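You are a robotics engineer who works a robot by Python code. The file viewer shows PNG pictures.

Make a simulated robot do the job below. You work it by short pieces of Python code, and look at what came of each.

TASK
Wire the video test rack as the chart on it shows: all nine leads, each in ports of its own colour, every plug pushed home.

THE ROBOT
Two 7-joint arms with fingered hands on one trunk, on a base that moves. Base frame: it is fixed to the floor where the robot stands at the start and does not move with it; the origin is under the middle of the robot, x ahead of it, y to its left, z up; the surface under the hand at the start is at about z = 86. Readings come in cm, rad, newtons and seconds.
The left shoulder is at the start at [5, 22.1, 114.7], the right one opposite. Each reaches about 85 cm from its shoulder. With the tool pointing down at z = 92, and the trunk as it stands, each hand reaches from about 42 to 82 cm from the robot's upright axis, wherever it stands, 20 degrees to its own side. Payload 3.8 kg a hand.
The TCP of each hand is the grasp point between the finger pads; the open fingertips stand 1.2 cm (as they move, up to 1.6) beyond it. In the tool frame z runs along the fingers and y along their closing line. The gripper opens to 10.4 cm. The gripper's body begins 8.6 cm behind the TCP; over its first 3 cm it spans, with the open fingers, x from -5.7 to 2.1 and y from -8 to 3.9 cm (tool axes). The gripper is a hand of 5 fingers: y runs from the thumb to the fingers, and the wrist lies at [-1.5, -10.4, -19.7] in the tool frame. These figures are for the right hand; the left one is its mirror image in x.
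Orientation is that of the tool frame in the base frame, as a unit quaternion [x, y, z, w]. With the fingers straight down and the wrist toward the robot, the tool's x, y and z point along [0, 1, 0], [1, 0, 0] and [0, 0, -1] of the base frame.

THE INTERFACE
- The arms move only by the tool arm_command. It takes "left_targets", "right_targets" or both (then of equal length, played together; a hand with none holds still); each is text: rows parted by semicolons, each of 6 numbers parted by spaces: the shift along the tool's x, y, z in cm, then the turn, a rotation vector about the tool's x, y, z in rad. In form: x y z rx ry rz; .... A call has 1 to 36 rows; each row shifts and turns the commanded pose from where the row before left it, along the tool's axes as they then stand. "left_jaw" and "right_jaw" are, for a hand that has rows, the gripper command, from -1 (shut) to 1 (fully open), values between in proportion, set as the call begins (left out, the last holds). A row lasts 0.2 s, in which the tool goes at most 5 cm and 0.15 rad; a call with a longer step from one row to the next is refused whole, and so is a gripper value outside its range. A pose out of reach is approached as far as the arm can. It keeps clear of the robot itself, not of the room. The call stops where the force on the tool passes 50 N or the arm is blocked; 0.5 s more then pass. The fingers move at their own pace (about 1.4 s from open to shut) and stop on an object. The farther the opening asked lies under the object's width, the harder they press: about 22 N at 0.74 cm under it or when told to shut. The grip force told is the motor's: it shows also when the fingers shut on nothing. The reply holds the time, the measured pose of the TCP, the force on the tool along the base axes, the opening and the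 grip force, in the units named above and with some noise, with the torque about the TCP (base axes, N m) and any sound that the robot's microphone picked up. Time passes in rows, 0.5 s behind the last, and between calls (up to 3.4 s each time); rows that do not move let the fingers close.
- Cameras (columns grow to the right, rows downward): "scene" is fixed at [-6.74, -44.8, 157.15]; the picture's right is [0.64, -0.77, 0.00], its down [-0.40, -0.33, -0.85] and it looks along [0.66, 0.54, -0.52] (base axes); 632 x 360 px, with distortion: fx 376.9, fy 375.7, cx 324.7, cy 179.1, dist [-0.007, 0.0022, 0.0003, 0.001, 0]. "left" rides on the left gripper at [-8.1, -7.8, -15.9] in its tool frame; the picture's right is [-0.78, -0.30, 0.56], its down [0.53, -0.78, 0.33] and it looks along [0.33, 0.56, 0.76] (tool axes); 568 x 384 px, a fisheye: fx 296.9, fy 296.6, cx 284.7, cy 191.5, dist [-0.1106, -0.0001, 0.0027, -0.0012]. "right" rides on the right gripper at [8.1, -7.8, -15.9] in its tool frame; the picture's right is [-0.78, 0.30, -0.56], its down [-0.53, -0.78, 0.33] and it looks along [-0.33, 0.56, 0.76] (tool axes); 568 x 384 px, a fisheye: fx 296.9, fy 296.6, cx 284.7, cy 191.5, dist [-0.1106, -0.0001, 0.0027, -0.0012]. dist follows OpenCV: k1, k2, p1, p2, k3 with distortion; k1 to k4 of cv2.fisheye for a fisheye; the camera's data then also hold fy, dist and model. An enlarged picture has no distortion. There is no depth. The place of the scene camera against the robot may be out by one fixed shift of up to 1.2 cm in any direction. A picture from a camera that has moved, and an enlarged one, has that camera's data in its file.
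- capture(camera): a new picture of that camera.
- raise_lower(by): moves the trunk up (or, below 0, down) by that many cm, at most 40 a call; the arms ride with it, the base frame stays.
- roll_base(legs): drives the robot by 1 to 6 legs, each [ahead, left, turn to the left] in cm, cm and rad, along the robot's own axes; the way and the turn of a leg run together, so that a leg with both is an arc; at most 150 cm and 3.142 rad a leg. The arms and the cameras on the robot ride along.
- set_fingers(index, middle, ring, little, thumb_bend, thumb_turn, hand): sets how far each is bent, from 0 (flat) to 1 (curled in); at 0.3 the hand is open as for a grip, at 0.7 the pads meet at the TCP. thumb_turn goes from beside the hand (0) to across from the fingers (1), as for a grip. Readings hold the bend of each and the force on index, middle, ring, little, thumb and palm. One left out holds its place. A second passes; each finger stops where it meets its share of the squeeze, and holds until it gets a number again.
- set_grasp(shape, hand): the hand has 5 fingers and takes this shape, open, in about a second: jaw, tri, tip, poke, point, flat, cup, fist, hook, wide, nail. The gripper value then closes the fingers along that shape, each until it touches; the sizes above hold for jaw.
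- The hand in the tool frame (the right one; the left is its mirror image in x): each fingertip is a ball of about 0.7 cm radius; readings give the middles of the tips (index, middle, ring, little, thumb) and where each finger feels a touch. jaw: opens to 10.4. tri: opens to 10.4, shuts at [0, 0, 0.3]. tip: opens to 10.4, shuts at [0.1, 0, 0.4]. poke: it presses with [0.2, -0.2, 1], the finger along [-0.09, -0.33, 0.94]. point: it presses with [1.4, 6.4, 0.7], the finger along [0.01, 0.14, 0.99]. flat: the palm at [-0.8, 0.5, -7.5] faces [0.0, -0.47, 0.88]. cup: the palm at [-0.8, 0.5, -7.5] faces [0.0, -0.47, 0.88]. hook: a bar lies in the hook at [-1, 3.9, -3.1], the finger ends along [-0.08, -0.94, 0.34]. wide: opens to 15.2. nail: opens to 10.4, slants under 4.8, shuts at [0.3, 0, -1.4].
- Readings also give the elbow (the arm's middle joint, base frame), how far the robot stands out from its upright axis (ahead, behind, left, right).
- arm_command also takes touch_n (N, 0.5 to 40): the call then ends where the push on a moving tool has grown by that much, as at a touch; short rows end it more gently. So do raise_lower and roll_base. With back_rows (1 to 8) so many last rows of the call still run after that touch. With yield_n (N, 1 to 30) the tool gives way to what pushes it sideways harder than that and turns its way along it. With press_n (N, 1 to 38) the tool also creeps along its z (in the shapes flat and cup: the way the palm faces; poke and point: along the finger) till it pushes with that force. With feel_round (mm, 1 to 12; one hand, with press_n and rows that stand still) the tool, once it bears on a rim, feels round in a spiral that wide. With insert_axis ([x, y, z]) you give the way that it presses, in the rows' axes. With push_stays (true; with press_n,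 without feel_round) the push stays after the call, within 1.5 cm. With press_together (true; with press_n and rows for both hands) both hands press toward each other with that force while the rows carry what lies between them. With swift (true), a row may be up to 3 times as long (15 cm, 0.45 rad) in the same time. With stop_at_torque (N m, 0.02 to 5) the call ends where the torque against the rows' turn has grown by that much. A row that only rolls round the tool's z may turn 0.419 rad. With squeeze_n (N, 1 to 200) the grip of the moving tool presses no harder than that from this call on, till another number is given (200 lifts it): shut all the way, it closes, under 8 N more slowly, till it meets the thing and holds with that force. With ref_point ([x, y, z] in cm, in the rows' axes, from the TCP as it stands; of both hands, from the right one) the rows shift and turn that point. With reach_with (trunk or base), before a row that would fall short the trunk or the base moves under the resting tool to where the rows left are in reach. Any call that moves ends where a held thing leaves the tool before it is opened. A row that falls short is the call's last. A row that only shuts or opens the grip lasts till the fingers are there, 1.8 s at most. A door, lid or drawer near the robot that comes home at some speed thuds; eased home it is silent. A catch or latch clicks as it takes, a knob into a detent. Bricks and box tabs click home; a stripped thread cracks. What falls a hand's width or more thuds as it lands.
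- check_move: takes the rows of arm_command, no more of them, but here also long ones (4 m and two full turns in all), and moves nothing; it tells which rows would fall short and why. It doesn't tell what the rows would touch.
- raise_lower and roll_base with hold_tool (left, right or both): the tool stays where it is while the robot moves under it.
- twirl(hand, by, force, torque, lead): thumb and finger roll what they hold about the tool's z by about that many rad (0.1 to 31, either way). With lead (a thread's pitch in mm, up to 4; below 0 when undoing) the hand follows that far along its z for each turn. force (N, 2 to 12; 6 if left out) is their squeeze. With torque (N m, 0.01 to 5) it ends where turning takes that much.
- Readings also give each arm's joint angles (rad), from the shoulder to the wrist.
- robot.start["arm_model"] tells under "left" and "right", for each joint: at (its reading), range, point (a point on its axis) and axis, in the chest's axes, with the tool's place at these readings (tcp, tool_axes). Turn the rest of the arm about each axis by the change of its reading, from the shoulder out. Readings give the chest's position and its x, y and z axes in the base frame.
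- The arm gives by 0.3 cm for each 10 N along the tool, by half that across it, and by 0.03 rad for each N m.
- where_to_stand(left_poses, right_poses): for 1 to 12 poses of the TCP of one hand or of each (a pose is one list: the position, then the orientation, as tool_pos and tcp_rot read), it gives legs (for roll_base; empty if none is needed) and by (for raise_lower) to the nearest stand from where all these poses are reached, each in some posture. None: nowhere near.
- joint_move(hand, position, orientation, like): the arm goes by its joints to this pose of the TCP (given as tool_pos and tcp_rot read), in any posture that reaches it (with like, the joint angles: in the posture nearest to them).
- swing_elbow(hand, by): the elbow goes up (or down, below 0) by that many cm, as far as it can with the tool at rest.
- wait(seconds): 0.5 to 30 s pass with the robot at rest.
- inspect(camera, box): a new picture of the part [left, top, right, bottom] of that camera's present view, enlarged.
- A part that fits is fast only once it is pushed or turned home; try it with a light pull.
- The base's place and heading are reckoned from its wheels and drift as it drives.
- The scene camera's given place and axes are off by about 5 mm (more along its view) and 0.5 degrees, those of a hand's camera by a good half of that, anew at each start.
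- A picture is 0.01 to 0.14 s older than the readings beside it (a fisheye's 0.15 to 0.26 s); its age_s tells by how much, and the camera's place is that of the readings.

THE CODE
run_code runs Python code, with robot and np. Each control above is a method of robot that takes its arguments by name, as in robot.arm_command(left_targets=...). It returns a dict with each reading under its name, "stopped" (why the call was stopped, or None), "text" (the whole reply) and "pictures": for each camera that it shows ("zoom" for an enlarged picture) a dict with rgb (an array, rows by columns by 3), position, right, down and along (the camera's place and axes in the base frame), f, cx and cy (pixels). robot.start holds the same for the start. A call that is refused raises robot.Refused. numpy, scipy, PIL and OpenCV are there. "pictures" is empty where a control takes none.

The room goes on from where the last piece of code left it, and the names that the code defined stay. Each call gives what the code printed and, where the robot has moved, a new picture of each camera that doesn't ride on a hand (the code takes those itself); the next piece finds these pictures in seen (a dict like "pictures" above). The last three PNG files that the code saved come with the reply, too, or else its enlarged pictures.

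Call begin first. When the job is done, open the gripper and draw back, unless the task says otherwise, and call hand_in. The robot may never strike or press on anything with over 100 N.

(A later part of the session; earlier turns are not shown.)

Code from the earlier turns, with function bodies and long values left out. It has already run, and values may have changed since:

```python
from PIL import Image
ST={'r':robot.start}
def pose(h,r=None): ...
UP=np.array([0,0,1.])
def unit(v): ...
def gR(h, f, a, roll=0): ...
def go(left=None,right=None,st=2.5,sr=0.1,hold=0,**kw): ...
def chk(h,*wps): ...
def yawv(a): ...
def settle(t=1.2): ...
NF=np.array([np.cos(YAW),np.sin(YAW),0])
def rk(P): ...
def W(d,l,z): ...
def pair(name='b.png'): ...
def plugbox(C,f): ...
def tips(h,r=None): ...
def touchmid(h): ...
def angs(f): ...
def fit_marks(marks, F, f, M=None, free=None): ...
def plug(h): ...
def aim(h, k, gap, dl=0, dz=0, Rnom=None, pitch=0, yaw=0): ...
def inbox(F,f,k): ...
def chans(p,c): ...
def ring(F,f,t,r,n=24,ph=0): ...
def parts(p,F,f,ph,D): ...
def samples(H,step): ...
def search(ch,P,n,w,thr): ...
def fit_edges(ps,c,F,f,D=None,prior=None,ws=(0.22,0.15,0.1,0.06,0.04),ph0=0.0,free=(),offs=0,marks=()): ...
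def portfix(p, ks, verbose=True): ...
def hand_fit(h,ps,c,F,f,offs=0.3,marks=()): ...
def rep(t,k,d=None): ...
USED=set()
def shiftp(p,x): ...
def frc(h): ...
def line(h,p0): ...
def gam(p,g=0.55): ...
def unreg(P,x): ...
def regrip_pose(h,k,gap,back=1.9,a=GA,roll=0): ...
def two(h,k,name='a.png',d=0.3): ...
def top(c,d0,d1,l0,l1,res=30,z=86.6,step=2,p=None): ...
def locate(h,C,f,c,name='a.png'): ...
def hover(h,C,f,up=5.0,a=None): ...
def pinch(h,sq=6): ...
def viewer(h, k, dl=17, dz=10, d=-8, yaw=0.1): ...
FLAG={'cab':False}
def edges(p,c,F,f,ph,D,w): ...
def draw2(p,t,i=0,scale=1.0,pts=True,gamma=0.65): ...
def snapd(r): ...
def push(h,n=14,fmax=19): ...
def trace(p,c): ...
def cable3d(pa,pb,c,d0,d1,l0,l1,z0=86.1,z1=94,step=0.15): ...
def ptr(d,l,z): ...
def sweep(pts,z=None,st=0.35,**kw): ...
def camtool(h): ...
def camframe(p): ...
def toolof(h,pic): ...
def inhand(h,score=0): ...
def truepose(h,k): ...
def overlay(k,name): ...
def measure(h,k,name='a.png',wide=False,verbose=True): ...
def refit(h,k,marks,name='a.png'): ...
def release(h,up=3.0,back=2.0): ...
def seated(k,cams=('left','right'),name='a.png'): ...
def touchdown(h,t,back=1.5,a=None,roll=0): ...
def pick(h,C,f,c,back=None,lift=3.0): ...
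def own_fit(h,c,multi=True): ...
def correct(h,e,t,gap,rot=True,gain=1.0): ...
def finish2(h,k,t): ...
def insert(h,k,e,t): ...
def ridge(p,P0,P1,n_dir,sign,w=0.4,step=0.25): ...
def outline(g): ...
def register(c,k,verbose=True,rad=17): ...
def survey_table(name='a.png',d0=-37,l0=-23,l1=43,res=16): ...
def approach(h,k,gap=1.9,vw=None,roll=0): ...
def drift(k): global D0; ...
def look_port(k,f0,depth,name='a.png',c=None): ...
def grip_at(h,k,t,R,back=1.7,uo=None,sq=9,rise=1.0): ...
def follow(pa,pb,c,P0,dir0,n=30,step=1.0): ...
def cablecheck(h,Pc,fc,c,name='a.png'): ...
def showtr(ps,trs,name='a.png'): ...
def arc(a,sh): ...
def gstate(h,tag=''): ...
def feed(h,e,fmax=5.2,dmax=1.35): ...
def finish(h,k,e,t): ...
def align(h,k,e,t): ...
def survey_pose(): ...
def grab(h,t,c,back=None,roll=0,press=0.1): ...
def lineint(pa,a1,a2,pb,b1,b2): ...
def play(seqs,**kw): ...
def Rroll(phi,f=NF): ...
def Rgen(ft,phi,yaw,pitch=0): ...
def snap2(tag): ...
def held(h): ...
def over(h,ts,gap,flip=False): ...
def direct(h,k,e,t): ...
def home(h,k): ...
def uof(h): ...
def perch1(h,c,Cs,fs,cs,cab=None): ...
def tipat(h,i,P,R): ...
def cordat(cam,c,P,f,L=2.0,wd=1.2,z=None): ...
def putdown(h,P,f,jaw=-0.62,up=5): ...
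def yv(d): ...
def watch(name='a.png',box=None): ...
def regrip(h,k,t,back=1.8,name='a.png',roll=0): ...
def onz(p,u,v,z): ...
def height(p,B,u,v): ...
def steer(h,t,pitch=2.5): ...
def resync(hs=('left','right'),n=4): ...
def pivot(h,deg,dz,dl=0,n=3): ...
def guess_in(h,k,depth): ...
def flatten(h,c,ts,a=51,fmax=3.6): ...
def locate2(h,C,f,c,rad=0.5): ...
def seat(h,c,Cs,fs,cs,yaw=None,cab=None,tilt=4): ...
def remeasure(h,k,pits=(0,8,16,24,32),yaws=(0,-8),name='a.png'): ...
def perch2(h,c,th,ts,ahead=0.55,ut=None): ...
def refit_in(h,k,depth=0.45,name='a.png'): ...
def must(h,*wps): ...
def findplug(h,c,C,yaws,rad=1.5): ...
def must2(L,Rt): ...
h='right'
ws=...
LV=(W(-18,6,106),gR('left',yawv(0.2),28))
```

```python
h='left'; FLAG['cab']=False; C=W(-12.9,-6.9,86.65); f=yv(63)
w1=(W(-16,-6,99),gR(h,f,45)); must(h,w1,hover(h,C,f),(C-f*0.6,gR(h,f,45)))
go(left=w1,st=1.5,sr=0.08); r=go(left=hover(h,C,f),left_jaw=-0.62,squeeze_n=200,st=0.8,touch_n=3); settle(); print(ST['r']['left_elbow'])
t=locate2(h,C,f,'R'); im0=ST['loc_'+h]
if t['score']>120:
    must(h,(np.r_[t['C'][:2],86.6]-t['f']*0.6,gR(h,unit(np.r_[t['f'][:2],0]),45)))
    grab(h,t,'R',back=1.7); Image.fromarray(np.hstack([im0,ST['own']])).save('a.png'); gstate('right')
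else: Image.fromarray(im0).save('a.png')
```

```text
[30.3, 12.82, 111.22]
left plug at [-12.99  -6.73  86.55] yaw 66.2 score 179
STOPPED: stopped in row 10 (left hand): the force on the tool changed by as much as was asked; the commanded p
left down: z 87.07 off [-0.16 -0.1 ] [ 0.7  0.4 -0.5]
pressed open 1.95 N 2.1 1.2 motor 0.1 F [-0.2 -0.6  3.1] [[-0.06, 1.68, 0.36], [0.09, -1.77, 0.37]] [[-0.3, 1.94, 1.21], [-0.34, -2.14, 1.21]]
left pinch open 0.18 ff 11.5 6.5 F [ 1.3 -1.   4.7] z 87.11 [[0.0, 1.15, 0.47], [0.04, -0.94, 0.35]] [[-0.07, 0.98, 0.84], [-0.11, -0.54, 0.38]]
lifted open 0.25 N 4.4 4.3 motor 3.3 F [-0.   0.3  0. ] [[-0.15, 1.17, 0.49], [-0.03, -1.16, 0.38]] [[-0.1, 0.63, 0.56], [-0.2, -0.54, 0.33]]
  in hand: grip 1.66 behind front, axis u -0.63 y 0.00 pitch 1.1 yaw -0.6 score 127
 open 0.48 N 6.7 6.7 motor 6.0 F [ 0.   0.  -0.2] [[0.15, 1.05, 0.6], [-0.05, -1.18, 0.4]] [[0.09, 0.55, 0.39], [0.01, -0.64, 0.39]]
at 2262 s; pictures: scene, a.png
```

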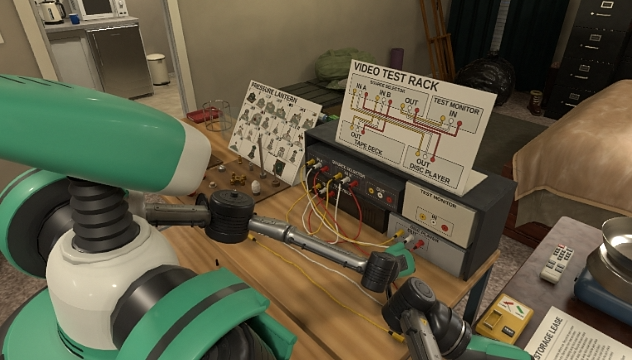

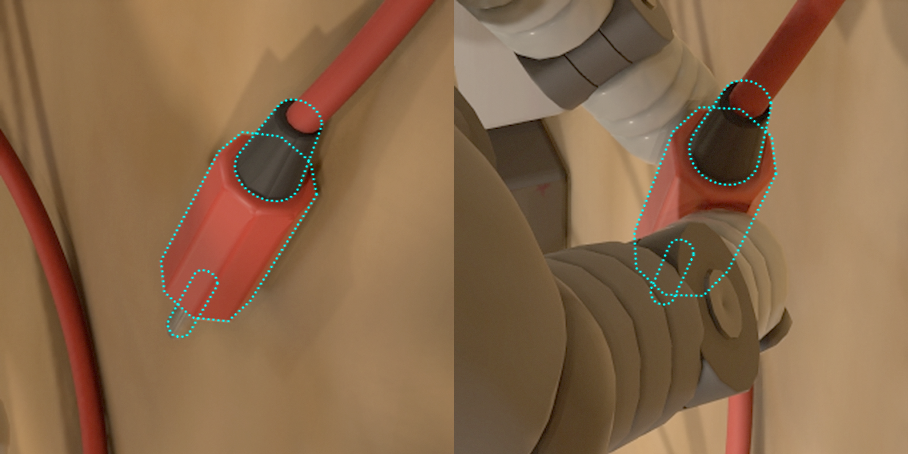

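```python
L=[(W(-17,-4,95),gR('left',yv(72),45)),(W(-24,11,95),gR('left',yv(88),45)),(W(-29,28.5,92),gR('left',yv(90),45))]
Rt=[(W(-31,-48.5,100),gR('right',yv(-106),50)),(W(-28,-36.5,97),gR('right',yv(-92),46)),(W(-30,-18,91.5),gR('right',yv(-90),45))]
must2(L,Rt)
for a,b in zip(L,Rt):
    r=go(left=a,right=b,st=0.6,sr=0.05); gstate('left'); gstate('right'); print(r['left_elbow'],r['right_elbow'])
    if min(r['left_finger forces'][0],r['right_finger forces'][0])<1: break
else:
    settle(0.6); own_fit('left','R'); FLAG['cab']=True
    print(seat('left','R',W(-29.05,29.3,86.55),yv(91),'Y'))
```

```text
open 0.25 N 4.5 4.3 motor 3.2 F [ 0.2 -0.3 -0.1] [[-0.15, 1.17, 0.49], [-0.03, -1.16, 0.38]] [[-0.03, 0.56, 0.56], [-0.15, -0.61, 0.41]]
 open 0.48 N 6.7 6.7 motor 5.5 F [-0.3 -0.3 -0.1] [[0.15, 1.05, 0.6], [-0.05, -1.18, 0.4]] [[0.12, 0.57, 0.48], [0.07, -0.56, 0.41]]
[31.1, 15.47, 110.66] [0.95, -51.13, 117.14]
 open 0.25 N 4.4 4.3 motor 2.6 F [-0.3  0.4 -0.3] [[-0.15, 1.17, 0.49], [-0.03, -1.16, 0.38]] [[-0.12, 0.63, 0.54], [-0.19, -0.61, 0.43]]
 open 0.45 N 6.9 6.9 motor 6.0 F [-0.9  1.   0.3] [[0.15, 1.05, 0.6], [0.0, -1.1, 0.28]] [[0.13, 0.69, 0.44], [0.03, -0.55, 0.4]]
[32.2, 27.71, 113.49] [9.61, -50.84, 118.91]
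 open 0.43 N 4.2 4.3 motor 3.4 F [-0.6  0.5  0.1] [[-0.09, 1.24, 0.42], [-0.15, -1.07, 0.29]] [[-0.1, 0.74, 0.51], [-0.19, -0.61, 0.36]]
 open 0.57 N 7.1 7.1 motor 5.7 F [ 0.8 -1.3 -0.3] [[0.15, 1.05, 0.6], [0.0, -1.1, 0.28]] [[0.12, 0.74, 0.48], [0.01, -0.58, 0.3]]
[23.74, 43.27, 114.41] [28.19, -38.25, 118.99]
  in hand: grip 1.62 behind front, axis u -0.61 y 0.04 pitch 2.7 yaw -2.1 score 114
 open 0.43 N 4.3 4.2 motor 3.1 F [0.1 0.  0.2] [[-0.09, 1.24, 0.42], [-0.03, -1.13, 0.3]] [[-0.08, 0.7, 0.51], [-0.09, -0.49, 0.34]]
  in hand: grip 1.49 behind front, axis u -0.57 y 0.03 pitch 1.2 yaw 1.7 score 98
left plug at [-28.93  29.47  86.55] yaw 91.4 score 167
rel [-0.2  -0.29  2.62]
rest z 88.54 open 0.39 N 4.8 4.7 motor 3.6 F [-0.2  0.3  2.2] [[-0.09, 1.24, 0.42], [0.03, -1.11, 0.31]] [[-0.06, 0.68, 0.53], [-0.04, -0.45, 0.39]]
loose 1.12 open 1.01 N 0.1 0.1 motor 0.1 F [0.2 0.2 0.8] [[-0.13, 1.26, 0.36], [-0.08, -1.38, 0.26]] [None, None]
 down 0.04 open 1.01 N 0.2 0.0 motor 0.1 F [0.  0.5 0.5] [[-0.13, 1.26, 0.36], [-0.08, -1.38, 0.26]] [None, None]
  in hand: grip 1.60 behind front, axis u -0.51 y -0.04 pitch -3.0 yaw -3.9 score 124
left pinch open 0.81 ff 6.0 5.9 F [0.2 0.  0.2] z 88.31 [[-0.05, 1.03, 0.46], [-0.04, -1.03, 0.32]] [[-0.02, 0.62, 0.45], [-0.02, -0.55, 0.37]]
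lifted open 0.84 N 6.0 5.8 motor 5.6 F [-0.3 -0.1  0. ] [[-0.05, 1.03, 0.46], [-0.04, -1.03, 0.32]] [[-0.14, 0.66, 0.32], [-0.05, -0.61, 0.43]]
  in hand: grip 1.60 behind front, axis u -0.52 y -0.00 pitch -1.8 yaw -3.1 score 102
True
at 2293 s; pictures: scene, b.png, a.png
```

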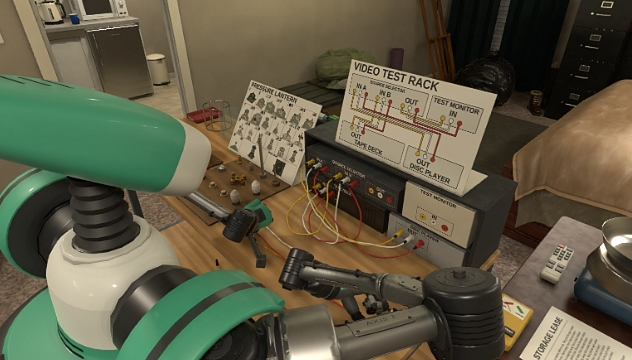

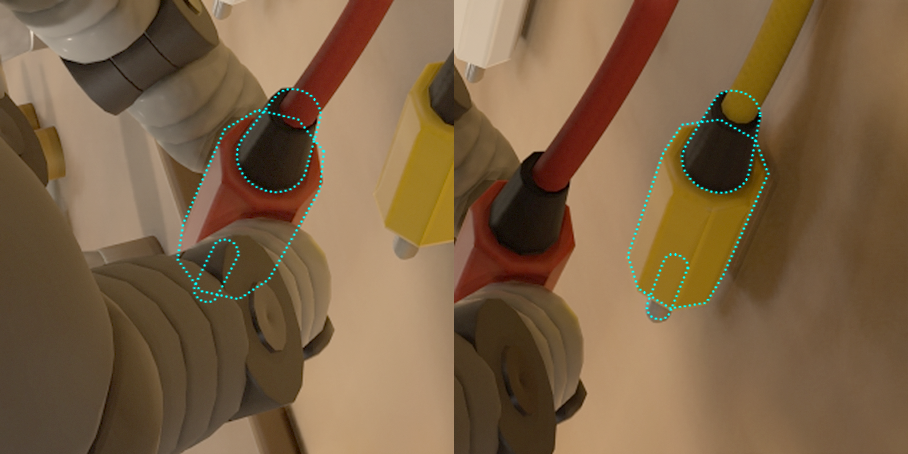

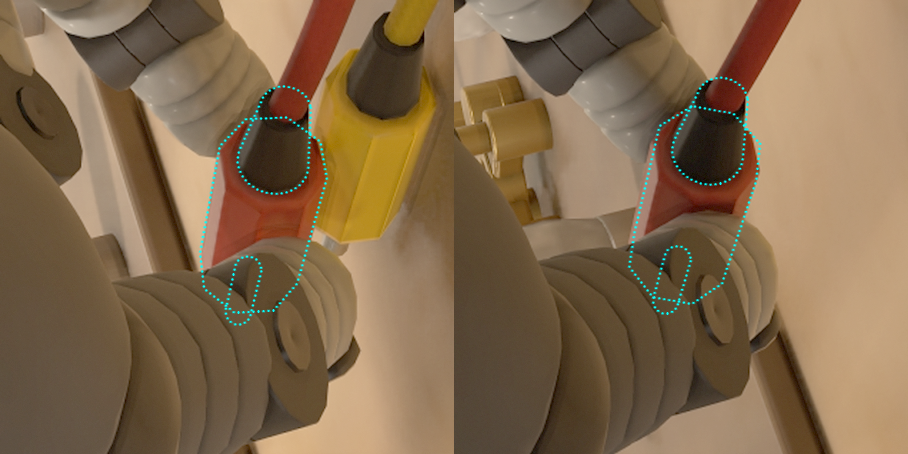

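```python
h='left'; k='OR'
L=[(W(-27,24,100),gR('left',yv(65),47)),(W(-20,13,104),gR('left',yv(30),47)),(W(-11,4,103),gR('left',yv(5),46))]
Rt=[(W(-28,-19,100),gR('right',yv(-65),47)),(W(-20,-18,106),gR('right',yv(-30),47)),(W(-9,-14.5,107),gR('right',yv(5),46))]
must2(L+[aim(h,k,-1.6)],Rt+[Rt[-1]])
for a,b in zip(L,Rt):
    r=go(left=a,right=b,st=0.7,sr=0.06); gstate('left'); gstate('right')
    if min(r['left_finger forces'][0],r['right_finger forces'][0])<1: break
else:
    settle(0.6); own_fit('right','R'); own_fit(h,'R'); pair('b.png')
    r=go(left=aim(h,k,1.8),st=0.5,sr=0.05,touch_n=2.5); settle(0.8); gstate(h); e,t=measure(h,k,wide=True)
```

```text
Traceback (most recent call last):
  File "code229", line 4, in <module>
    must2(L+[aim(h,k,-1.6)],Rt+[Rt[-1]])
    ~~~~~^^^^^^^^^^^^^^^^^^^^^^^^^^^^^^^
  File "code218", line 8, in must2
    if not txt.startswith('every'): raise RuntimeError(txt[:400])
                                    ^^^^^^^^^^^^^^^^^^^^^^^^^^^^^
RuntimeError: right hand would fall short: row 1, 2 (row 1: joint 4 at its end (1 is at the shoulder); short by 1.3 cm and 0.07 rad; another posture of the arm reaches the last pose; with reach_with the robot looks for a place from which the rows are in reach)
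left fingertips at the last pose, as now bent (base frame): [[68.4, -4.8, 99.0], [64.6, -2.9, 104.0], [65.3, -2.8, 105.7], [65.8, -2.8, 106.8], [68.7, -2
at 2293 s; pictures: scene
```

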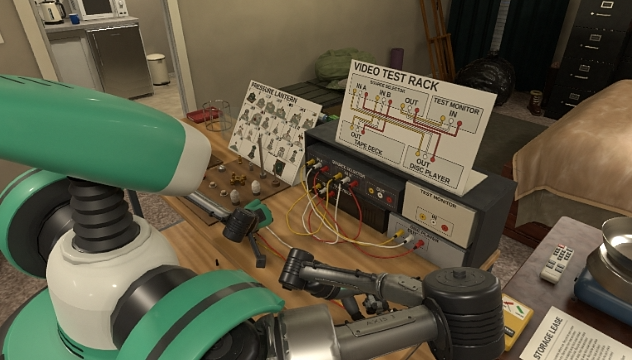

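```python
Rt=[(W(-22,-18,98),gR('right',yv(-68),47)),(W(-15,-17,104),gR('right',yv(-32),47)),(W(-9,-14.5,107),gR('right',yv(5),46))]
L=[(W(-26,24,99),gR('left',yv(68),47)),(W(-19,13,104),gR('left',yv(30),47)),(W(-11,4,103),gR('left',yv(5),46))]
must2(L+[aim(h,k,-1.6)],Rt+[Rt[-1]])
for a,b in zip(L,Rt):
    r=go(left=a,right=b,st=0.7,sr=0.06); gstate('left'); gstate('right')
    if min(r['left_finger forces'][0],r['right_finger forces'][0])<1: break
else:
    settle(0.6); own_fit('right','R'); own_fit(h,'R'); pair('b.png')
    r=go(left=aim(h,k,1.8),st=0.5,sr=0.05,touch_n=2.5); settle(0.8); gstate(h); e,t=measure(h,k,wide=True)
```

```text
open 0.73 N 5.6 5.4 motor 6.4 F [ 0.4  0.4 -0.2] [[-0.05, 1.03, 0.46], [-0.04, -1.2, 0.27]] [[-0.11, 0.6, 0.4], [-0.11, -0.63, 0.36]]
 open 0.68 N 6.5 6.5 motor 5.6 F [-0.4  0.3 -0.3] [[0.19, 0.99, 0.44], [-0.11, -1.14, 0.28]] [[0.12, 0.62, 0.4], [0.11, -0.77, 0.27]]
 open 0.74 N 5.9 5.7 motor 5.7 F [0.1 0.1 0.3] [[-0.05, 1.03, 0.46], [-0.01, -1.07, 0.36]] [[-0.15, 0.57, 0.42], [-0.11, -0.62, 0.39]]
 open 0.51 N 7.1 7.3 motor 6.2 F [-0.1  0.4  0.3] [[0.19, 1.08, 0.46], [-0.03, -1.21, 0.33]] [[0.0, 0.67, 0.42], [0.04, -0.62, 0.37]]
 open 0.8 N 5.9 5.7 motor 5.9 F [ 0.2 -0.2 -0.2] [[-0.05, 1.03, 0.46], [-0.01, -1.07, 0.36]] [[-0.16, 0.6, 0.44], [-0.11, -0.57, 0.41]]
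 open 0.51 N 7.2 7.2 motor 5.9 F [-0.7 -0.1 -0.5] [[0.19, 1.08, 0.46], [-0.03, -1.21, 0.33]] [[0.08, 0.6, 0.35], [-0.03, -0.59, 0.36]]
  in hand: grip 1.84 behind front, axis u -0.33 y 0.10 pitch 1.0 yaw -2.3 score 108
  in hand: grip 1.58 behind front, axis u -0.51 y -0.01 pitch 0.2 yaw -1.1 score 130
 open 0.68 N 5.6 5.7 motor 6.0 F [ 0.2 -0.1 -0.1] [[-0.05, 1.03, 0.46], [-0.01, -1.07, 0.36]] [[-0.07, 0.65, 0.41], [-0.1, -0.58, 0.44]]
  reg left ['OY', 'OW', 'MW', 'MR'] OOODDDDMMM shift [0.06, 0.12, 0.03] res [0.005, 0.011, 0.014]
  reg right ['OW', 'OR', 'MY', 'MW', 'MR'] OOODDDDMMMM shift [0.07, 0.08, 0.02] res [0.005, 0.01, 0.018]
tip-port (d,l,z) [-1.718, 0.244, -0.214] yaw,pitch [ 0.6 -0. ] score 254 offs [0.01 0.   0.01]
  in hand: grip 1.71 behind front, axis u -0.61 y 0.05 pitch -0.2 yaw -1.6 score 0
at 2311 s; pictures: scene, b.png, a.png
```

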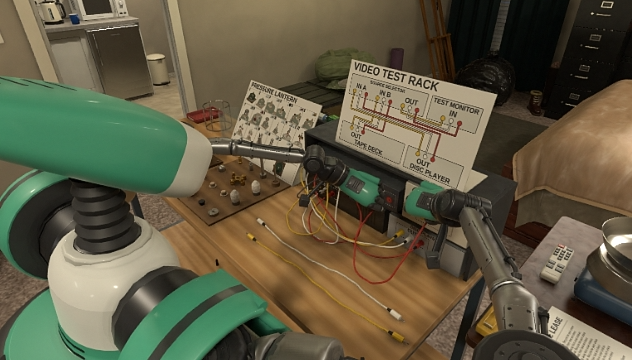

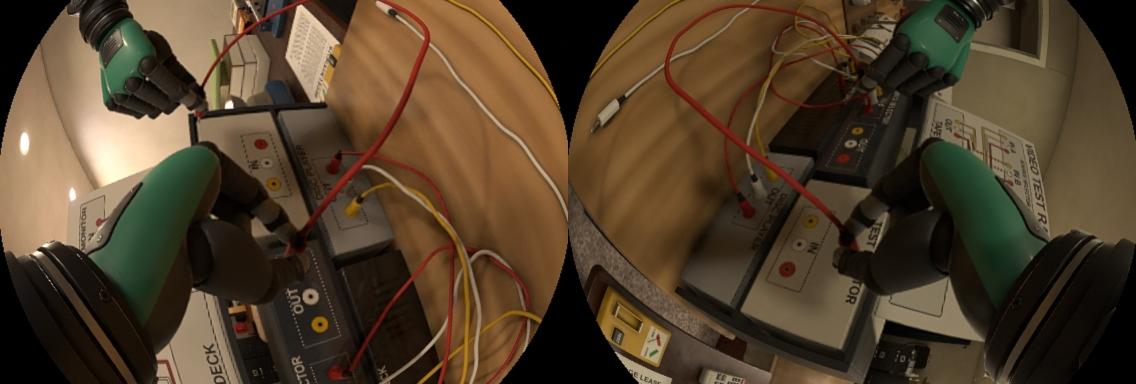

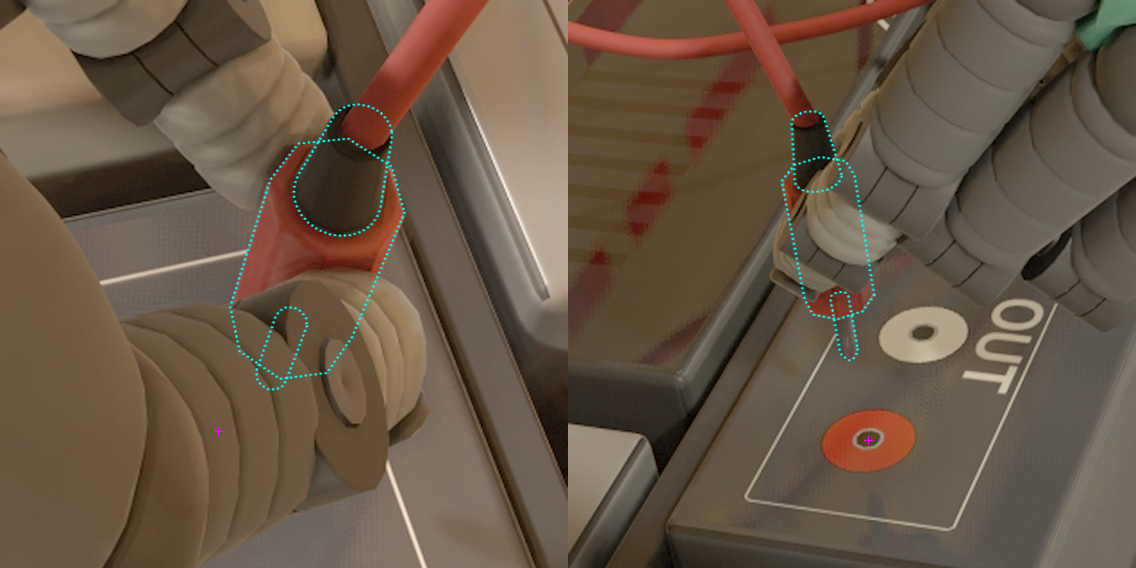

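```python
FLAG['cab']=False; go(left=(None,None),left_jaw=-1,squeeze_n=7,hold=1); print(insert(h,k,e,t)); gstate('right')
```

```text
tip-port (d,l,z) [-0.731, -0.013, 0.027] yaw,pitch [ 0.8 -0.4] score 205 offs [-0. -0. -0.]
  in hand: grip 1.66 behind front, axis u -0.60 y 0.04 pitch -0.5 yaw -1.8 score 0
tip-port (d,l,z) [-0.368, 0.118, -0.061] yaw,pitch [ 1.1 -0.3] score 212 offs [ 0.  0. -0.]
  in hand: grip 1.65 behind front, axis u -0.59 y 0.03 pitch -0.3 yaw -2.1 score 0
  cmd depth -0.07 F [-0.2  0.6 -0.1] (6.4, 6.4) 0.82 
  cmd depth 0.10 F [ 0.   0.  -0.4] (6.5, 6.1) 0.82 
  cmd depth 0.40 F [-2.4  0.1 -0.1] (6.8, 7.1) 0.72 
  cmd depth 0.57 F [-3.6  0.3  0.4] (6.9, 6.9) 0.72 
  cmd depth 0.74 F [-4.5  0.8 -0.3] (6.9, 7.3) 0.72 
  cmd depth 0.91 F [-3.5  0.1  0. ] (7.1, 7.1) 0.72 
  cmd depth 1.08 F [-7.1  0.2  0.4] (7.3, 7.7) 0.72 
tip-port (d,l,z) [0.786, 0.0, 0.007] yaw,pitch [0.5 0.3] score 227 offs [-0.  0. -0.]
  in hand: grip 1.49 behind front, axis u -0.69 y -0.02 pitch 0.4 yaw -1.6 score 0
tip-port (d,l,z) [0.794, -0.01, -0.029] yaw,pitch [-1.  -0.2] score 247 offs [0.   0.   0.01]
  in hand: grip 1.59 behind front, axis u -0.64 y -0.09 pitch -0.2 yaw 0.0 score 0
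  shift [-0.21  0.04 -0.19]
  shift [ 0.12 -0.02  0.01]
  grip 16.4 16.5 0.73 [ 0.9 -0.4  0.1]
  moved [ 0.03 -0.1   0.16] F [-2.5  0.9 -0.4] 16.6 17.4 0.72 
  moved [0.04 0.09 0.07] F [-6.3  0.3  0.1] 17.4 18.0 0.73 
  moved [ 0.35 -0.05  0.12] F [-10.1   0.3  -0.2] 17.1 17.6 0.74 
  moved [0.68 0.11 0.34] F [-9.3  1.1  0.2] 16.1 17.2 0.58 SNAP
  moved [0.72 0.1  0.33] F [-8.9  1.1  0.4] 17.0 17.7 0.67 
  moved [0.74 0.11 0.37] F [-8.8  0.4 -0.1] 17.2 17.5 0.67 
  moved [0.76 0.04 0.25] F [-12.5   1.3   1.8] 17.0 18.9 0.65 
  last [-15.9   2.5   1.2]
released [-5.1  0.7  1. ] [-0.5  0.2  0.2] 1.78
OR SEAT gap (d,l,z) [-0.03, -0.02, 0.0] [-0.4  0.1] 297
True
 open 0.53 N 7.1 7.1 motor 5.7 F [ 0.1  0.3 -0.4] [[0.11, 1.01, 0.46], [-0.08, -1.24, 0.3]] [[-0.02, 0.57, 0.4], [-0.16, -0.6, 0.28]]
at 2350 s; pictures: scene, a.png
```

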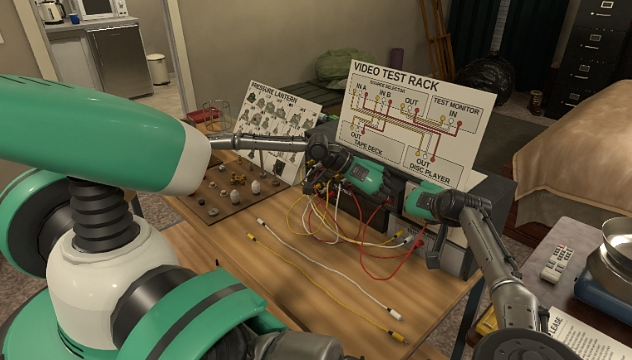

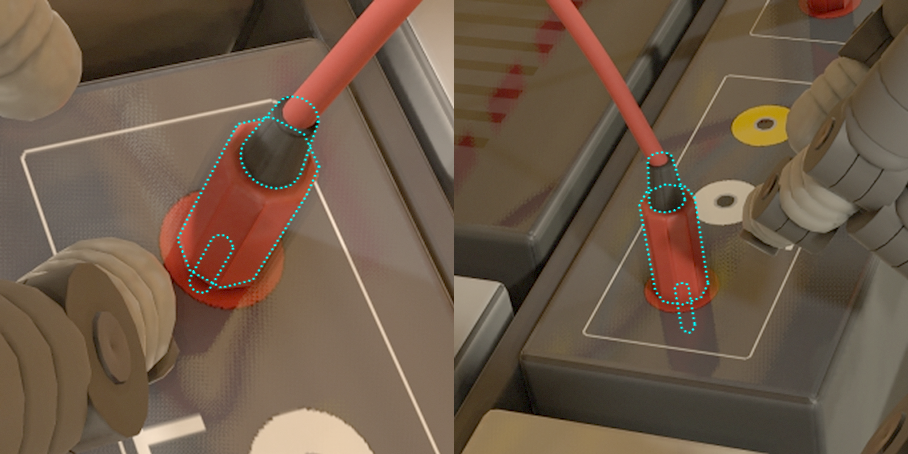

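```python
h='right'; k='MR'; FLAG['cab']=False
vw=viewer(h,k,dl=18,dz=7); own_fit(h,'R'); w=(W(-8,-14.3,102),gR(h,NF,45)); must2([vw,vw,vw],[w,aim(h,k,1.8),aim(h,k,-1.7)])
go(left=vw,right=w,st=0.8); r=go(right=aim(h,k,1.8),st=0.5,sr=0.05,touch_n=2.5); settle(0.8); gstate(h); own_fit(h,'R'); e,t=measure(h,k,wide=True)
```

```text
in hand: grip 1.92 behind front, axis u -0.32 y 0.07 pitch 2.2 yaw 0.5 score 77
 open 0.53 N 6.7 6.7 motor 5.9 F [-0.   0.2 -0.2] [[0.24, 1.01, 0.48], [0.04, -1.19, 0.34]] [[0.02, 0.56, 0.4], [0.02, -0.58, 0.36]]
  in hand: grip 1.76 behind front, axis u -0.36 y 0.09 pitch -0.0 yaw 1.1 score 73
  reg right [] DDDDMM shift [0.08, 0.08, -0.06] res [0.002, 0.006, 0.008]
  reg left ['MY', 'MR'] DDDDMMMM shift [0.05, 0.03, 0.04] res [0.003, 0.008, 0.009]
tip-port (d,l,z) [-1.48, -0.073, 0.015] yaw,pitch [-2.1  1.3] score 154 offs [-0.    0.   -0.01]
  in hand: grip 1.97 behind front, axis u -0.40 y 0.14 pitch 2.7 yaw -1.8 score 0
at 2354 s; pictures: scene, a.png
```

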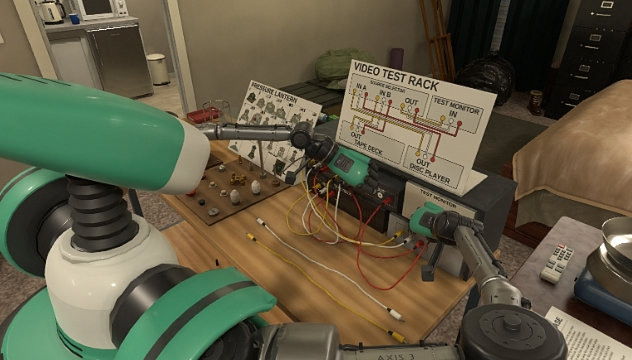

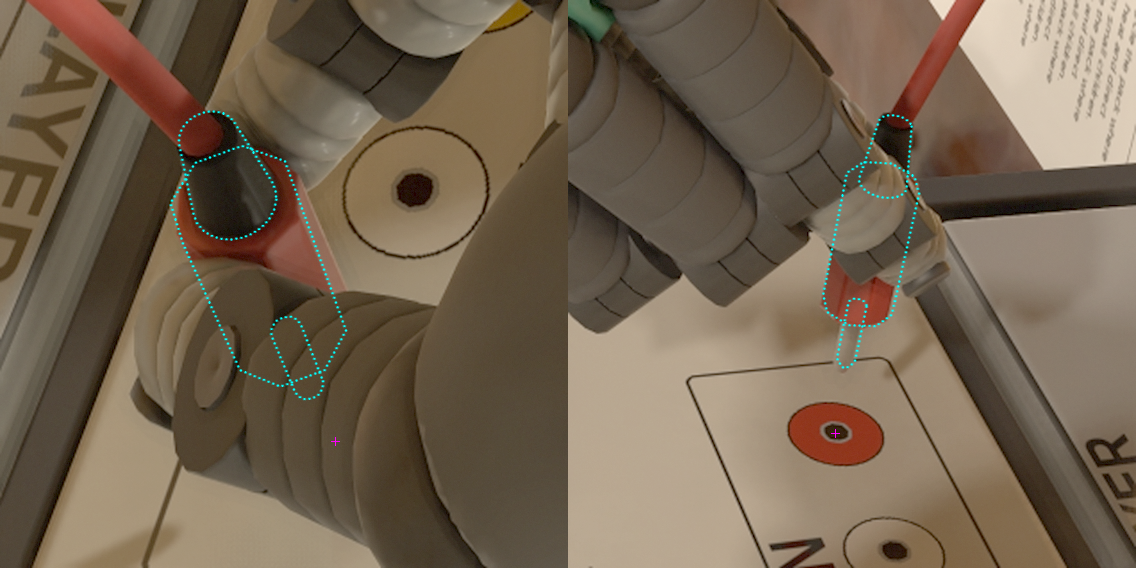

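```python
print(direct(h,k,e,t))
```

```text
tip-port (d,l,z) [-0.807, 0.094, 0.203] yaw,pitch [-0.8  2.6] score 203 offs [-0.   -0.   -0.01]
  in hand: grip 1.88 behind front, axis u -0.34 y 0.12 pitch 4.1 yaw -0.5 score 0
tip-port (d,l,z) [-0.264, 0.099, -0.049] yaw,pitch [-0.6  2.6] score 206 offs [-0.   -0.   -0.01]
  in hand: grip 1.92 behind front, axis u -0.35 y 0.15 pitch 4.1 yaw -0.2 score 0
  cmd depth 0.04 F [-0.8  0.5 -0.1] (8.6, 8.2) 0.51 
  cmd depth 0.21 F [-2.   0.4 -0.8] (8.7, 8.3) 0.36 
  cmd depth 0.38 F [-2.4 -0.6 -0.4] (8.7, 8.7) 0.36 
  cmd depth 0.55 F [-3.4  0.1 -0.6] (8.6, 8.9) 0.36 
  cmd depth 0.72 F [-3.   0.2 -0.3] (8.4, 9.0) 0.36 
  cmd depth 0.89 F [-5.8  0.  -0.2] (8.7, 9.4) 0.36 
tip-port (d,l,z) [0.64, 0.008, 0.041] yaw,pitch [-3.   2.4] score 203 offs [-0.01  0.   -0.02]
  in hand: grip 1.89 behind front, axis u -0.33 y 0.16 pitch 3.9 yaw -2.7 score 0
 open 0.46 N 18.0 18.8 motor 16.9 F [-5.3 -0.4  0. ] [[0.09, 1.1, 0.38], [-0.03, -1.1, 0.33]] [[0.07, 0.57, 0.43], [0.03, -0.57, 0.27]]
  moved [ 0.14 -0.05 -0.09] F [-7.4  0.1 -0.2] 18.8 18.9 0.46 
  moved [ 0.28 -0.03  0.03] F [-8.9 -0.8  0.4] 18.4 19.5 0.45 
  moved [ 0.25  0.05 -0.05] F [-10.5  -0.4   0.4] 18.6 19.5 0.45 
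  moved [ 0.36  0.09 -0.04] F [-12.3  -1.    1.2] 18.2 20.2 0.46 
  moved [ 0.74 -0.06 -0.06] F [-10.8   0.2   0.4] 18.9 18.8 0.45 SNAP
  moved [ 0.76 -0.08 -0.05] F [-10.    0.3   0.3] 19.0 18.9 0.45 
  moved [0.83 0.03 0.04] F [-13.5  -0.4   0.2] 18.9 19.6 0.46 
  last [-16.6  -0.8  -0. ]
released [-5.   0.5 -1. ] [-0.5 -0.2  0. ] 1.7
MR SEAT gap (d,l,z) [-0.04, 0.01, -0.01] [-0.6  0.4] 303
True
at 2382 s; pictures: scene, a.png
```

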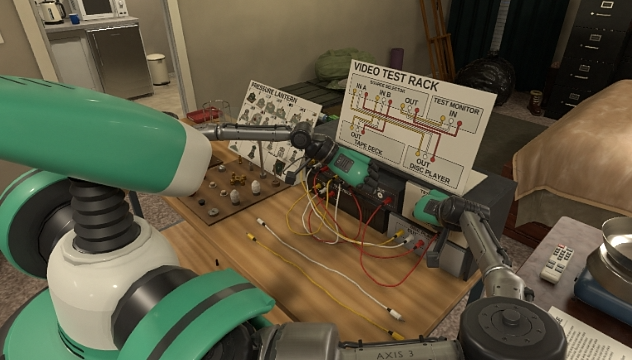

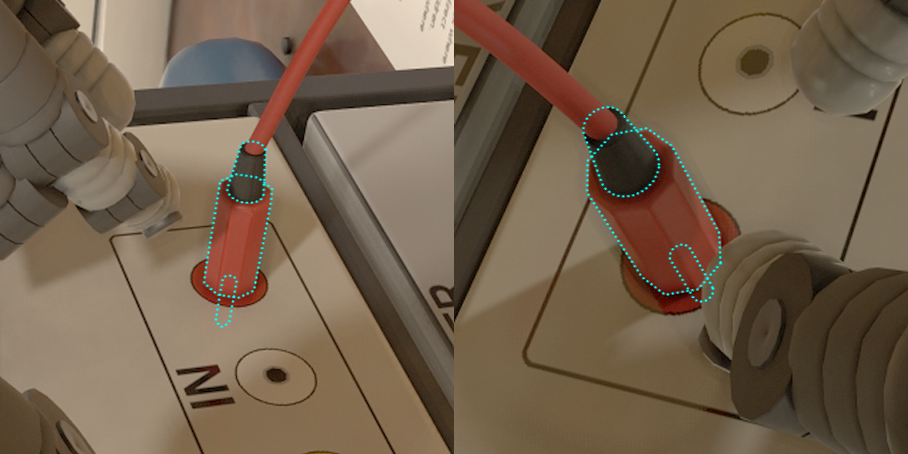

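```python
import inspect as _ins, types
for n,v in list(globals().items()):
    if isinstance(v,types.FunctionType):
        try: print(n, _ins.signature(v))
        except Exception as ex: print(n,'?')
print(sorted(USED)); print(FLAG)
for h in ('left','right'):
    try:
        p,R=pose(h); print(h, rk(p))
    except Exception as ex: print(ex)
```

```text
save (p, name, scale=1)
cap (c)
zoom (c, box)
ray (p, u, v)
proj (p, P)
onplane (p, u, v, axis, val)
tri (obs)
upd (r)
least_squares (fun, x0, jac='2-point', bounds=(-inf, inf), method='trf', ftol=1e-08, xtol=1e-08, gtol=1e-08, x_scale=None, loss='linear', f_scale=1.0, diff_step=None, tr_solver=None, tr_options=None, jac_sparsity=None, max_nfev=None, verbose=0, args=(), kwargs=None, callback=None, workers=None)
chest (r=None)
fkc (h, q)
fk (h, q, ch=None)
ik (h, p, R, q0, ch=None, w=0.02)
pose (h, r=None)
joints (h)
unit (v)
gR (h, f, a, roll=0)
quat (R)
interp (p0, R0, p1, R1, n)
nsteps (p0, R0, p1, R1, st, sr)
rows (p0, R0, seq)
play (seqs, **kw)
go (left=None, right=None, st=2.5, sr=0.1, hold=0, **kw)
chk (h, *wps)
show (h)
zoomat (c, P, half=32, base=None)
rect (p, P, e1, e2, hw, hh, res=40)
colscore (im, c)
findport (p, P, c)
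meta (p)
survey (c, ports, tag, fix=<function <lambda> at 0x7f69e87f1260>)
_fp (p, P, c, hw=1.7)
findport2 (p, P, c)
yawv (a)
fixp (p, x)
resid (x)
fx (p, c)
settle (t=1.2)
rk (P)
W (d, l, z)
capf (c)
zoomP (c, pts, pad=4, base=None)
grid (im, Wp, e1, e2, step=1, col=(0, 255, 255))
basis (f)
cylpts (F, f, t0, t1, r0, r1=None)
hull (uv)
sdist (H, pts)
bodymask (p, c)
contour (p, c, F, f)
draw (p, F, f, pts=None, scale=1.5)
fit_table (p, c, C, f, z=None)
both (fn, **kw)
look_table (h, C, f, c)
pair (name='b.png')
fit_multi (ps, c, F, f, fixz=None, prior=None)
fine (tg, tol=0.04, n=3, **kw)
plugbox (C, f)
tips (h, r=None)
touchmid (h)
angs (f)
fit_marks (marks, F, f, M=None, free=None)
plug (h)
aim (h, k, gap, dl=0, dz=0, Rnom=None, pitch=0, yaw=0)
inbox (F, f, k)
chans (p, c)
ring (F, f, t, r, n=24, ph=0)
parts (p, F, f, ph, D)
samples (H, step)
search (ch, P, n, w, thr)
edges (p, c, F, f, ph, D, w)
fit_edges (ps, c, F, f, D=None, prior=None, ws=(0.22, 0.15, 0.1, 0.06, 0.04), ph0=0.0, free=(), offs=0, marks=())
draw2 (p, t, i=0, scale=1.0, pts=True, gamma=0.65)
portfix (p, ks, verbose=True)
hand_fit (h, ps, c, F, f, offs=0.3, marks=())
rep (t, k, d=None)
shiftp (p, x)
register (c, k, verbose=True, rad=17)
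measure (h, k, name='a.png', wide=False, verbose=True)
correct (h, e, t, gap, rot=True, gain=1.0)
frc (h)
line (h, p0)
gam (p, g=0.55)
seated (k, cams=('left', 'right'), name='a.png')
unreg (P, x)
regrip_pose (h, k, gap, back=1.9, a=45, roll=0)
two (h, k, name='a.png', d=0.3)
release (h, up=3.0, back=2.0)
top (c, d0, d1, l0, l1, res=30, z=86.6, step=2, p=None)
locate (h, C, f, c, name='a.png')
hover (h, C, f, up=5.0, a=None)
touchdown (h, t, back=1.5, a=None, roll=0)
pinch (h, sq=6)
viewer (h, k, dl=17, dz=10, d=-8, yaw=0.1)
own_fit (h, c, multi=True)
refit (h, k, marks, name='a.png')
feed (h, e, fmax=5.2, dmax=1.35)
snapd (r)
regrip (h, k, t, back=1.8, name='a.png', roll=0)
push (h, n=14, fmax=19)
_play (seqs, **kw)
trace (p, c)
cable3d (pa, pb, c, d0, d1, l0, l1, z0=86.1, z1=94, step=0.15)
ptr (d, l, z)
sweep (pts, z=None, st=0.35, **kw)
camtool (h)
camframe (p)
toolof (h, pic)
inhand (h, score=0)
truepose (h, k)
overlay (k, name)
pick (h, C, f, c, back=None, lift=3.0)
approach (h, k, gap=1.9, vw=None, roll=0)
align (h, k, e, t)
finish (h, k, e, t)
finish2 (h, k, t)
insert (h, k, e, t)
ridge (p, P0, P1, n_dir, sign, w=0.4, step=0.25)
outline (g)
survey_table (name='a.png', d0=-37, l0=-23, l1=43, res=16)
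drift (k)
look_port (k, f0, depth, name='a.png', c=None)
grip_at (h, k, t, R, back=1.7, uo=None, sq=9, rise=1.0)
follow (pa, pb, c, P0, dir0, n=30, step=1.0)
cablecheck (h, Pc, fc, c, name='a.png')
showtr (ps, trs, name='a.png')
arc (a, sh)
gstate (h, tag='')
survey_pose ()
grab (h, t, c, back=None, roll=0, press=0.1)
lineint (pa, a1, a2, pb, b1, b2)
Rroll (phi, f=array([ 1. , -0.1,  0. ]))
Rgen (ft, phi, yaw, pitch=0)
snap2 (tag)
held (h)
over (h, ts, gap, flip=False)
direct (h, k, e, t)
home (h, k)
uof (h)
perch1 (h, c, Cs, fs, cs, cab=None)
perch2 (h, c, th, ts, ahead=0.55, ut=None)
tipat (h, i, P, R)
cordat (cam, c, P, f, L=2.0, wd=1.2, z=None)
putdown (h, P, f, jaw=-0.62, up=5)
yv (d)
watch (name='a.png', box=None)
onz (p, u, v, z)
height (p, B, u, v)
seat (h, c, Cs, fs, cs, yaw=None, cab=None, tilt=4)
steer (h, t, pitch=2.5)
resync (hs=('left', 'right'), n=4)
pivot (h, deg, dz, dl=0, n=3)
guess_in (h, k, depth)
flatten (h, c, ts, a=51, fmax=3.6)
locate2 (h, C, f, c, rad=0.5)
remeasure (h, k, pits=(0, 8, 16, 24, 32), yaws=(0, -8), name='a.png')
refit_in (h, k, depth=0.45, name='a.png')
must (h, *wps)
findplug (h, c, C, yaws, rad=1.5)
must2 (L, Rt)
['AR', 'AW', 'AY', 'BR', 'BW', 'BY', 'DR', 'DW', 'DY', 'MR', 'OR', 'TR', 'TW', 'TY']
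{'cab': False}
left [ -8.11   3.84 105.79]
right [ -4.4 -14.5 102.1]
at 2382 s; pictures: none, as the robot has not moved
```

```python
import dis
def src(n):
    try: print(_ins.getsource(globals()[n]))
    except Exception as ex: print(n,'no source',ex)
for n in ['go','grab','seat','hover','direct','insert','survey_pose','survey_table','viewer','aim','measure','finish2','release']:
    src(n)
```

```text
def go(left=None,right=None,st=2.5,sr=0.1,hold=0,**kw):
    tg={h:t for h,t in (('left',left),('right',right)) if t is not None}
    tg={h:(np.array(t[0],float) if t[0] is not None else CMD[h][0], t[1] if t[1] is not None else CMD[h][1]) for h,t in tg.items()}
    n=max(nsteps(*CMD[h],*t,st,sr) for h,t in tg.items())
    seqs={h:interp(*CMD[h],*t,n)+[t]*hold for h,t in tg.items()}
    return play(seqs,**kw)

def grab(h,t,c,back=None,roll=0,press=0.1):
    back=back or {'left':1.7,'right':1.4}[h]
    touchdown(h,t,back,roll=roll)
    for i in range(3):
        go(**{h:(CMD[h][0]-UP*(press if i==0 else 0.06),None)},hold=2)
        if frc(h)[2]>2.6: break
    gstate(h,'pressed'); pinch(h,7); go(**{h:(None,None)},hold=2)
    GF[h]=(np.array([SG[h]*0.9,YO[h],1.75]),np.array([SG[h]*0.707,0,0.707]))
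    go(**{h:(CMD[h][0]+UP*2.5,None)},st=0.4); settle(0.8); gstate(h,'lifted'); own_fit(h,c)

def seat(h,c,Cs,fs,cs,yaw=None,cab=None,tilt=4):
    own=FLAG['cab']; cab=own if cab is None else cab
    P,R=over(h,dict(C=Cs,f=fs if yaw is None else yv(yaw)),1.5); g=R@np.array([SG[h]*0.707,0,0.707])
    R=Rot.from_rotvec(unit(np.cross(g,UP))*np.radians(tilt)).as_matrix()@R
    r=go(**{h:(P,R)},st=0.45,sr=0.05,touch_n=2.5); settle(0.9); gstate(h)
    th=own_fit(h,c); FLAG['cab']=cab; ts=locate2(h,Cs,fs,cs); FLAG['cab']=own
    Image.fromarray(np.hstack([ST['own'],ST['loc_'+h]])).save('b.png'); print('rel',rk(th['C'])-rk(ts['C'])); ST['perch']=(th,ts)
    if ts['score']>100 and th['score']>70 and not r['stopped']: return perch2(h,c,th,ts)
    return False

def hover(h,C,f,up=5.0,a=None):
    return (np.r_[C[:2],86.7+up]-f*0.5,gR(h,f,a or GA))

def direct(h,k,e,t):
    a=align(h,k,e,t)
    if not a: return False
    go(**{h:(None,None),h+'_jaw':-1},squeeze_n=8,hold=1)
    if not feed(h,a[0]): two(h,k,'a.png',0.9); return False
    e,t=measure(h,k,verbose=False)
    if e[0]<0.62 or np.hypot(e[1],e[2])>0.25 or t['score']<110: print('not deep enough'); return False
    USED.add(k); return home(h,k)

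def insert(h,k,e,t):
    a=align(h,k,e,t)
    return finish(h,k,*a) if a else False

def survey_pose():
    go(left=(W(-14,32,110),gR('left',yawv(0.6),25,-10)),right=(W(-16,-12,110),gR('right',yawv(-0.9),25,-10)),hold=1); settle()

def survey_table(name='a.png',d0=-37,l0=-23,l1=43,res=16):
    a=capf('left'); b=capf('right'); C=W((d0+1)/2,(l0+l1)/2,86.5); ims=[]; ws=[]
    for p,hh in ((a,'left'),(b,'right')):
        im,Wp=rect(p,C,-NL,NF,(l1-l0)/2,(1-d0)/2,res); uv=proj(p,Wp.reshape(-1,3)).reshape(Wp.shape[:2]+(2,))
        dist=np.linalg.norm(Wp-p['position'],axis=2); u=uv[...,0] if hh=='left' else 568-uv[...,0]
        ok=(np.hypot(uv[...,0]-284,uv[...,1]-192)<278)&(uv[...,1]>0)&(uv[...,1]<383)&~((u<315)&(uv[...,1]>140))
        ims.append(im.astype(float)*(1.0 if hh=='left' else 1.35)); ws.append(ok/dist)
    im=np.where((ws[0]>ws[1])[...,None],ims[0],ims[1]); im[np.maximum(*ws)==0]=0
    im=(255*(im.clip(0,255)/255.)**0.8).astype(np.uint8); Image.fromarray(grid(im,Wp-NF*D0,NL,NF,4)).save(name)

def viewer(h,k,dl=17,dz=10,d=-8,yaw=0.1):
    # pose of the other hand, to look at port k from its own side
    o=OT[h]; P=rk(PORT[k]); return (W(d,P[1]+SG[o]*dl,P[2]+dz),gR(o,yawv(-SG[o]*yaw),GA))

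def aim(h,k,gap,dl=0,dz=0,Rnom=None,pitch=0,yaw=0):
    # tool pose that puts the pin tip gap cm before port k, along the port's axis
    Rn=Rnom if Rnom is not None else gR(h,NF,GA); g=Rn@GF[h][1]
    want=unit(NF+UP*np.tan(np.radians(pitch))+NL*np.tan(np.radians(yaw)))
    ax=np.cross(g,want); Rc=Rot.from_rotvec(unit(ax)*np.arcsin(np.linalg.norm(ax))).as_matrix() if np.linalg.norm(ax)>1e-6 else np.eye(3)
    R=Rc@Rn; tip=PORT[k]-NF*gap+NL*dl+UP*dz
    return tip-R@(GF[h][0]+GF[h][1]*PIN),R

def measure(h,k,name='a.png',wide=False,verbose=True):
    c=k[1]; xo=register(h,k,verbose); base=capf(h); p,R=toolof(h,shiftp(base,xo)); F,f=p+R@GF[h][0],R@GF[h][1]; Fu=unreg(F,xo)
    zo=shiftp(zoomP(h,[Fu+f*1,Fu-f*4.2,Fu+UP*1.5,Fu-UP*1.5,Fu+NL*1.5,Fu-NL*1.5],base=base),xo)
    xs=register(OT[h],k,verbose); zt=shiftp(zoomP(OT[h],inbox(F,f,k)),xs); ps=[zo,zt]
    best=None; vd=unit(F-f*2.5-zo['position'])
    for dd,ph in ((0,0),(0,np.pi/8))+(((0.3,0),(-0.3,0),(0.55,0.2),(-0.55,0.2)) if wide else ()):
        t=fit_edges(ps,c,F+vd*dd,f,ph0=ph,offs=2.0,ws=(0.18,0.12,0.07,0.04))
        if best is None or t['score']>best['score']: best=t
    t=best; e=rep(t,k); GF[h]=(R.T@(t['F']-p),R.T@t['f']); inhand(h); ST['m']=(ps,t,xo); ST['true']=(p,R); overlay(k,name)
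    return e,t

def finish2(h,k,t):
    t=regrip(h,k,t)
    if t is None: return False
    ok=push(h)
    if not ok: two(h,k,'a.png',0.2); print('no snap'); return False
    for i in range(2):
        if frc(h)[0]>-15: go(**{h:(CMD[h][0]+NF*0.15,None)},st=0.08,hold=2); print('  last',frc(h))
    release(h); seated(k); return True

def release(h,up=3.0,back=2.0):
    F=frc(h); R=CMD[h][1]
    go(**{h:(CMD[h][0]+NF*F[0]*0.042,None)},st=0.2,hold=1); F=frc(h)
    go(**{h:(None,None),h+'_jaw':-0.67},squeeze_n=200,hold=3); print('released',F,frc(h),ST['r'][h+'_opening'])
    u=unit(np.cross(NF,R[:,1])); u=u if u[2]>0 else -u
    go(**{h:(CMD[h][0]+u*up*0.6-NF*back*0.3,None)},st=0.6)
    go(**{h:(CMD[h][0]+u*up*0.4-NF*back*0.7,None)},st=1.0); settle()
at 2382 s; pictures: none, as the robot has not moved
```

```python
resync()
must2([(W(-14,32,110),gR('left',yawv(0.6),25,-10))],[(W(-16,-12,110),gR('right',yawv(-0.9),25,-10))])
go(left=(W(-11,8,110),None),right=(W(-9,-14,107),None))
survey_pose(); survey_table('a.png'); pair('b.png')
```

```text
at 2391 s; pictures: scene, a.png, b.png
```

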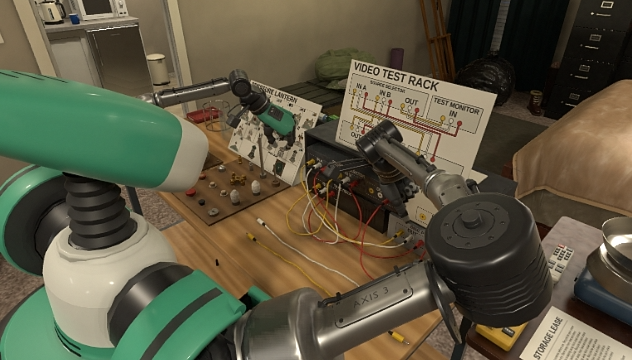

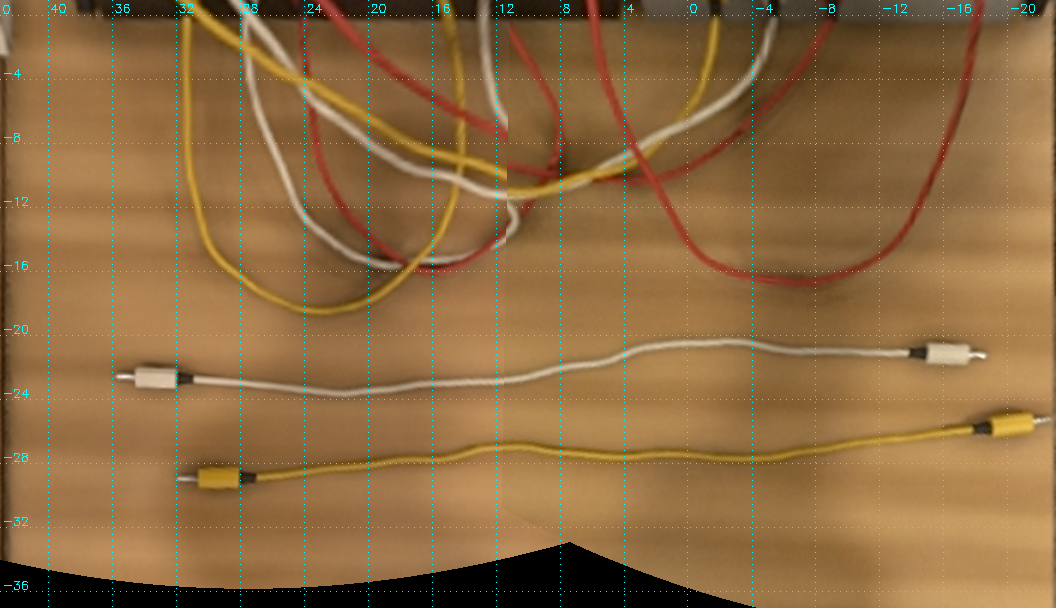

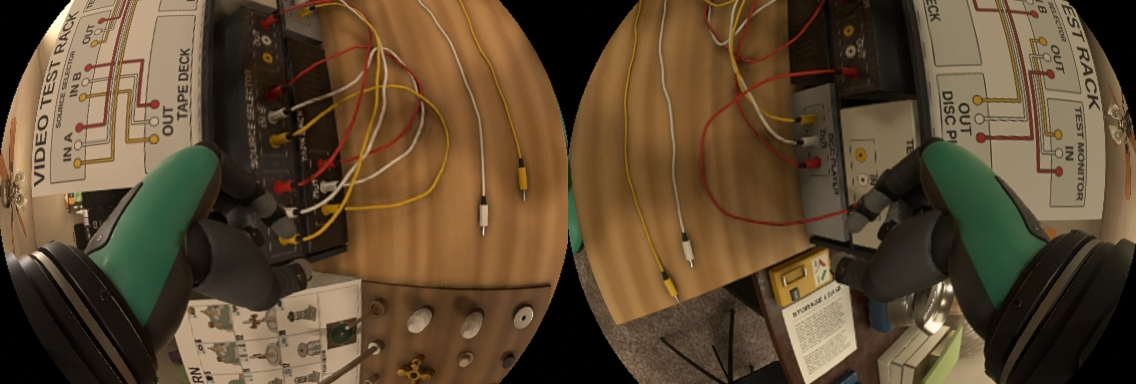

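```python
CL,fL=W(-22.6,33.3,86.7),yv(89); CR,fR=W(-21.2,-16.4,86.7),yv(-92)
hl=hover('left',CL,fL); hr=hover('right',CR,fR)
ml=(hl[0]+UP*8,hl[1]); mr=(hr[0]+UP*7,hr[1])
must2([ml,hl],[mr,hr])
go(left=ml,right=mr,left_jaw=-0.62,right_jaw=-0.62,squeeze_n=200); go(left=hl,right=hr,st=1.5,hold=1); settle()
FLAG['cab']=False
tL=locate2('left',CL,fL,'W'); tR=locate2('right',CR,fR,'W')
Image.fromarray(np.hstack([ST['loc_left'],ST['loc_right']])).save('a.png'); pair('b.png')
```

```text
left plug at [-22.57  33.45  86.55] yaw 88.4 score 159
right plug at [-21.1  -16.18  86.8 ] yaw -92.4 score 180
at 2396 s; pictures: scene, a.png, b.png
```

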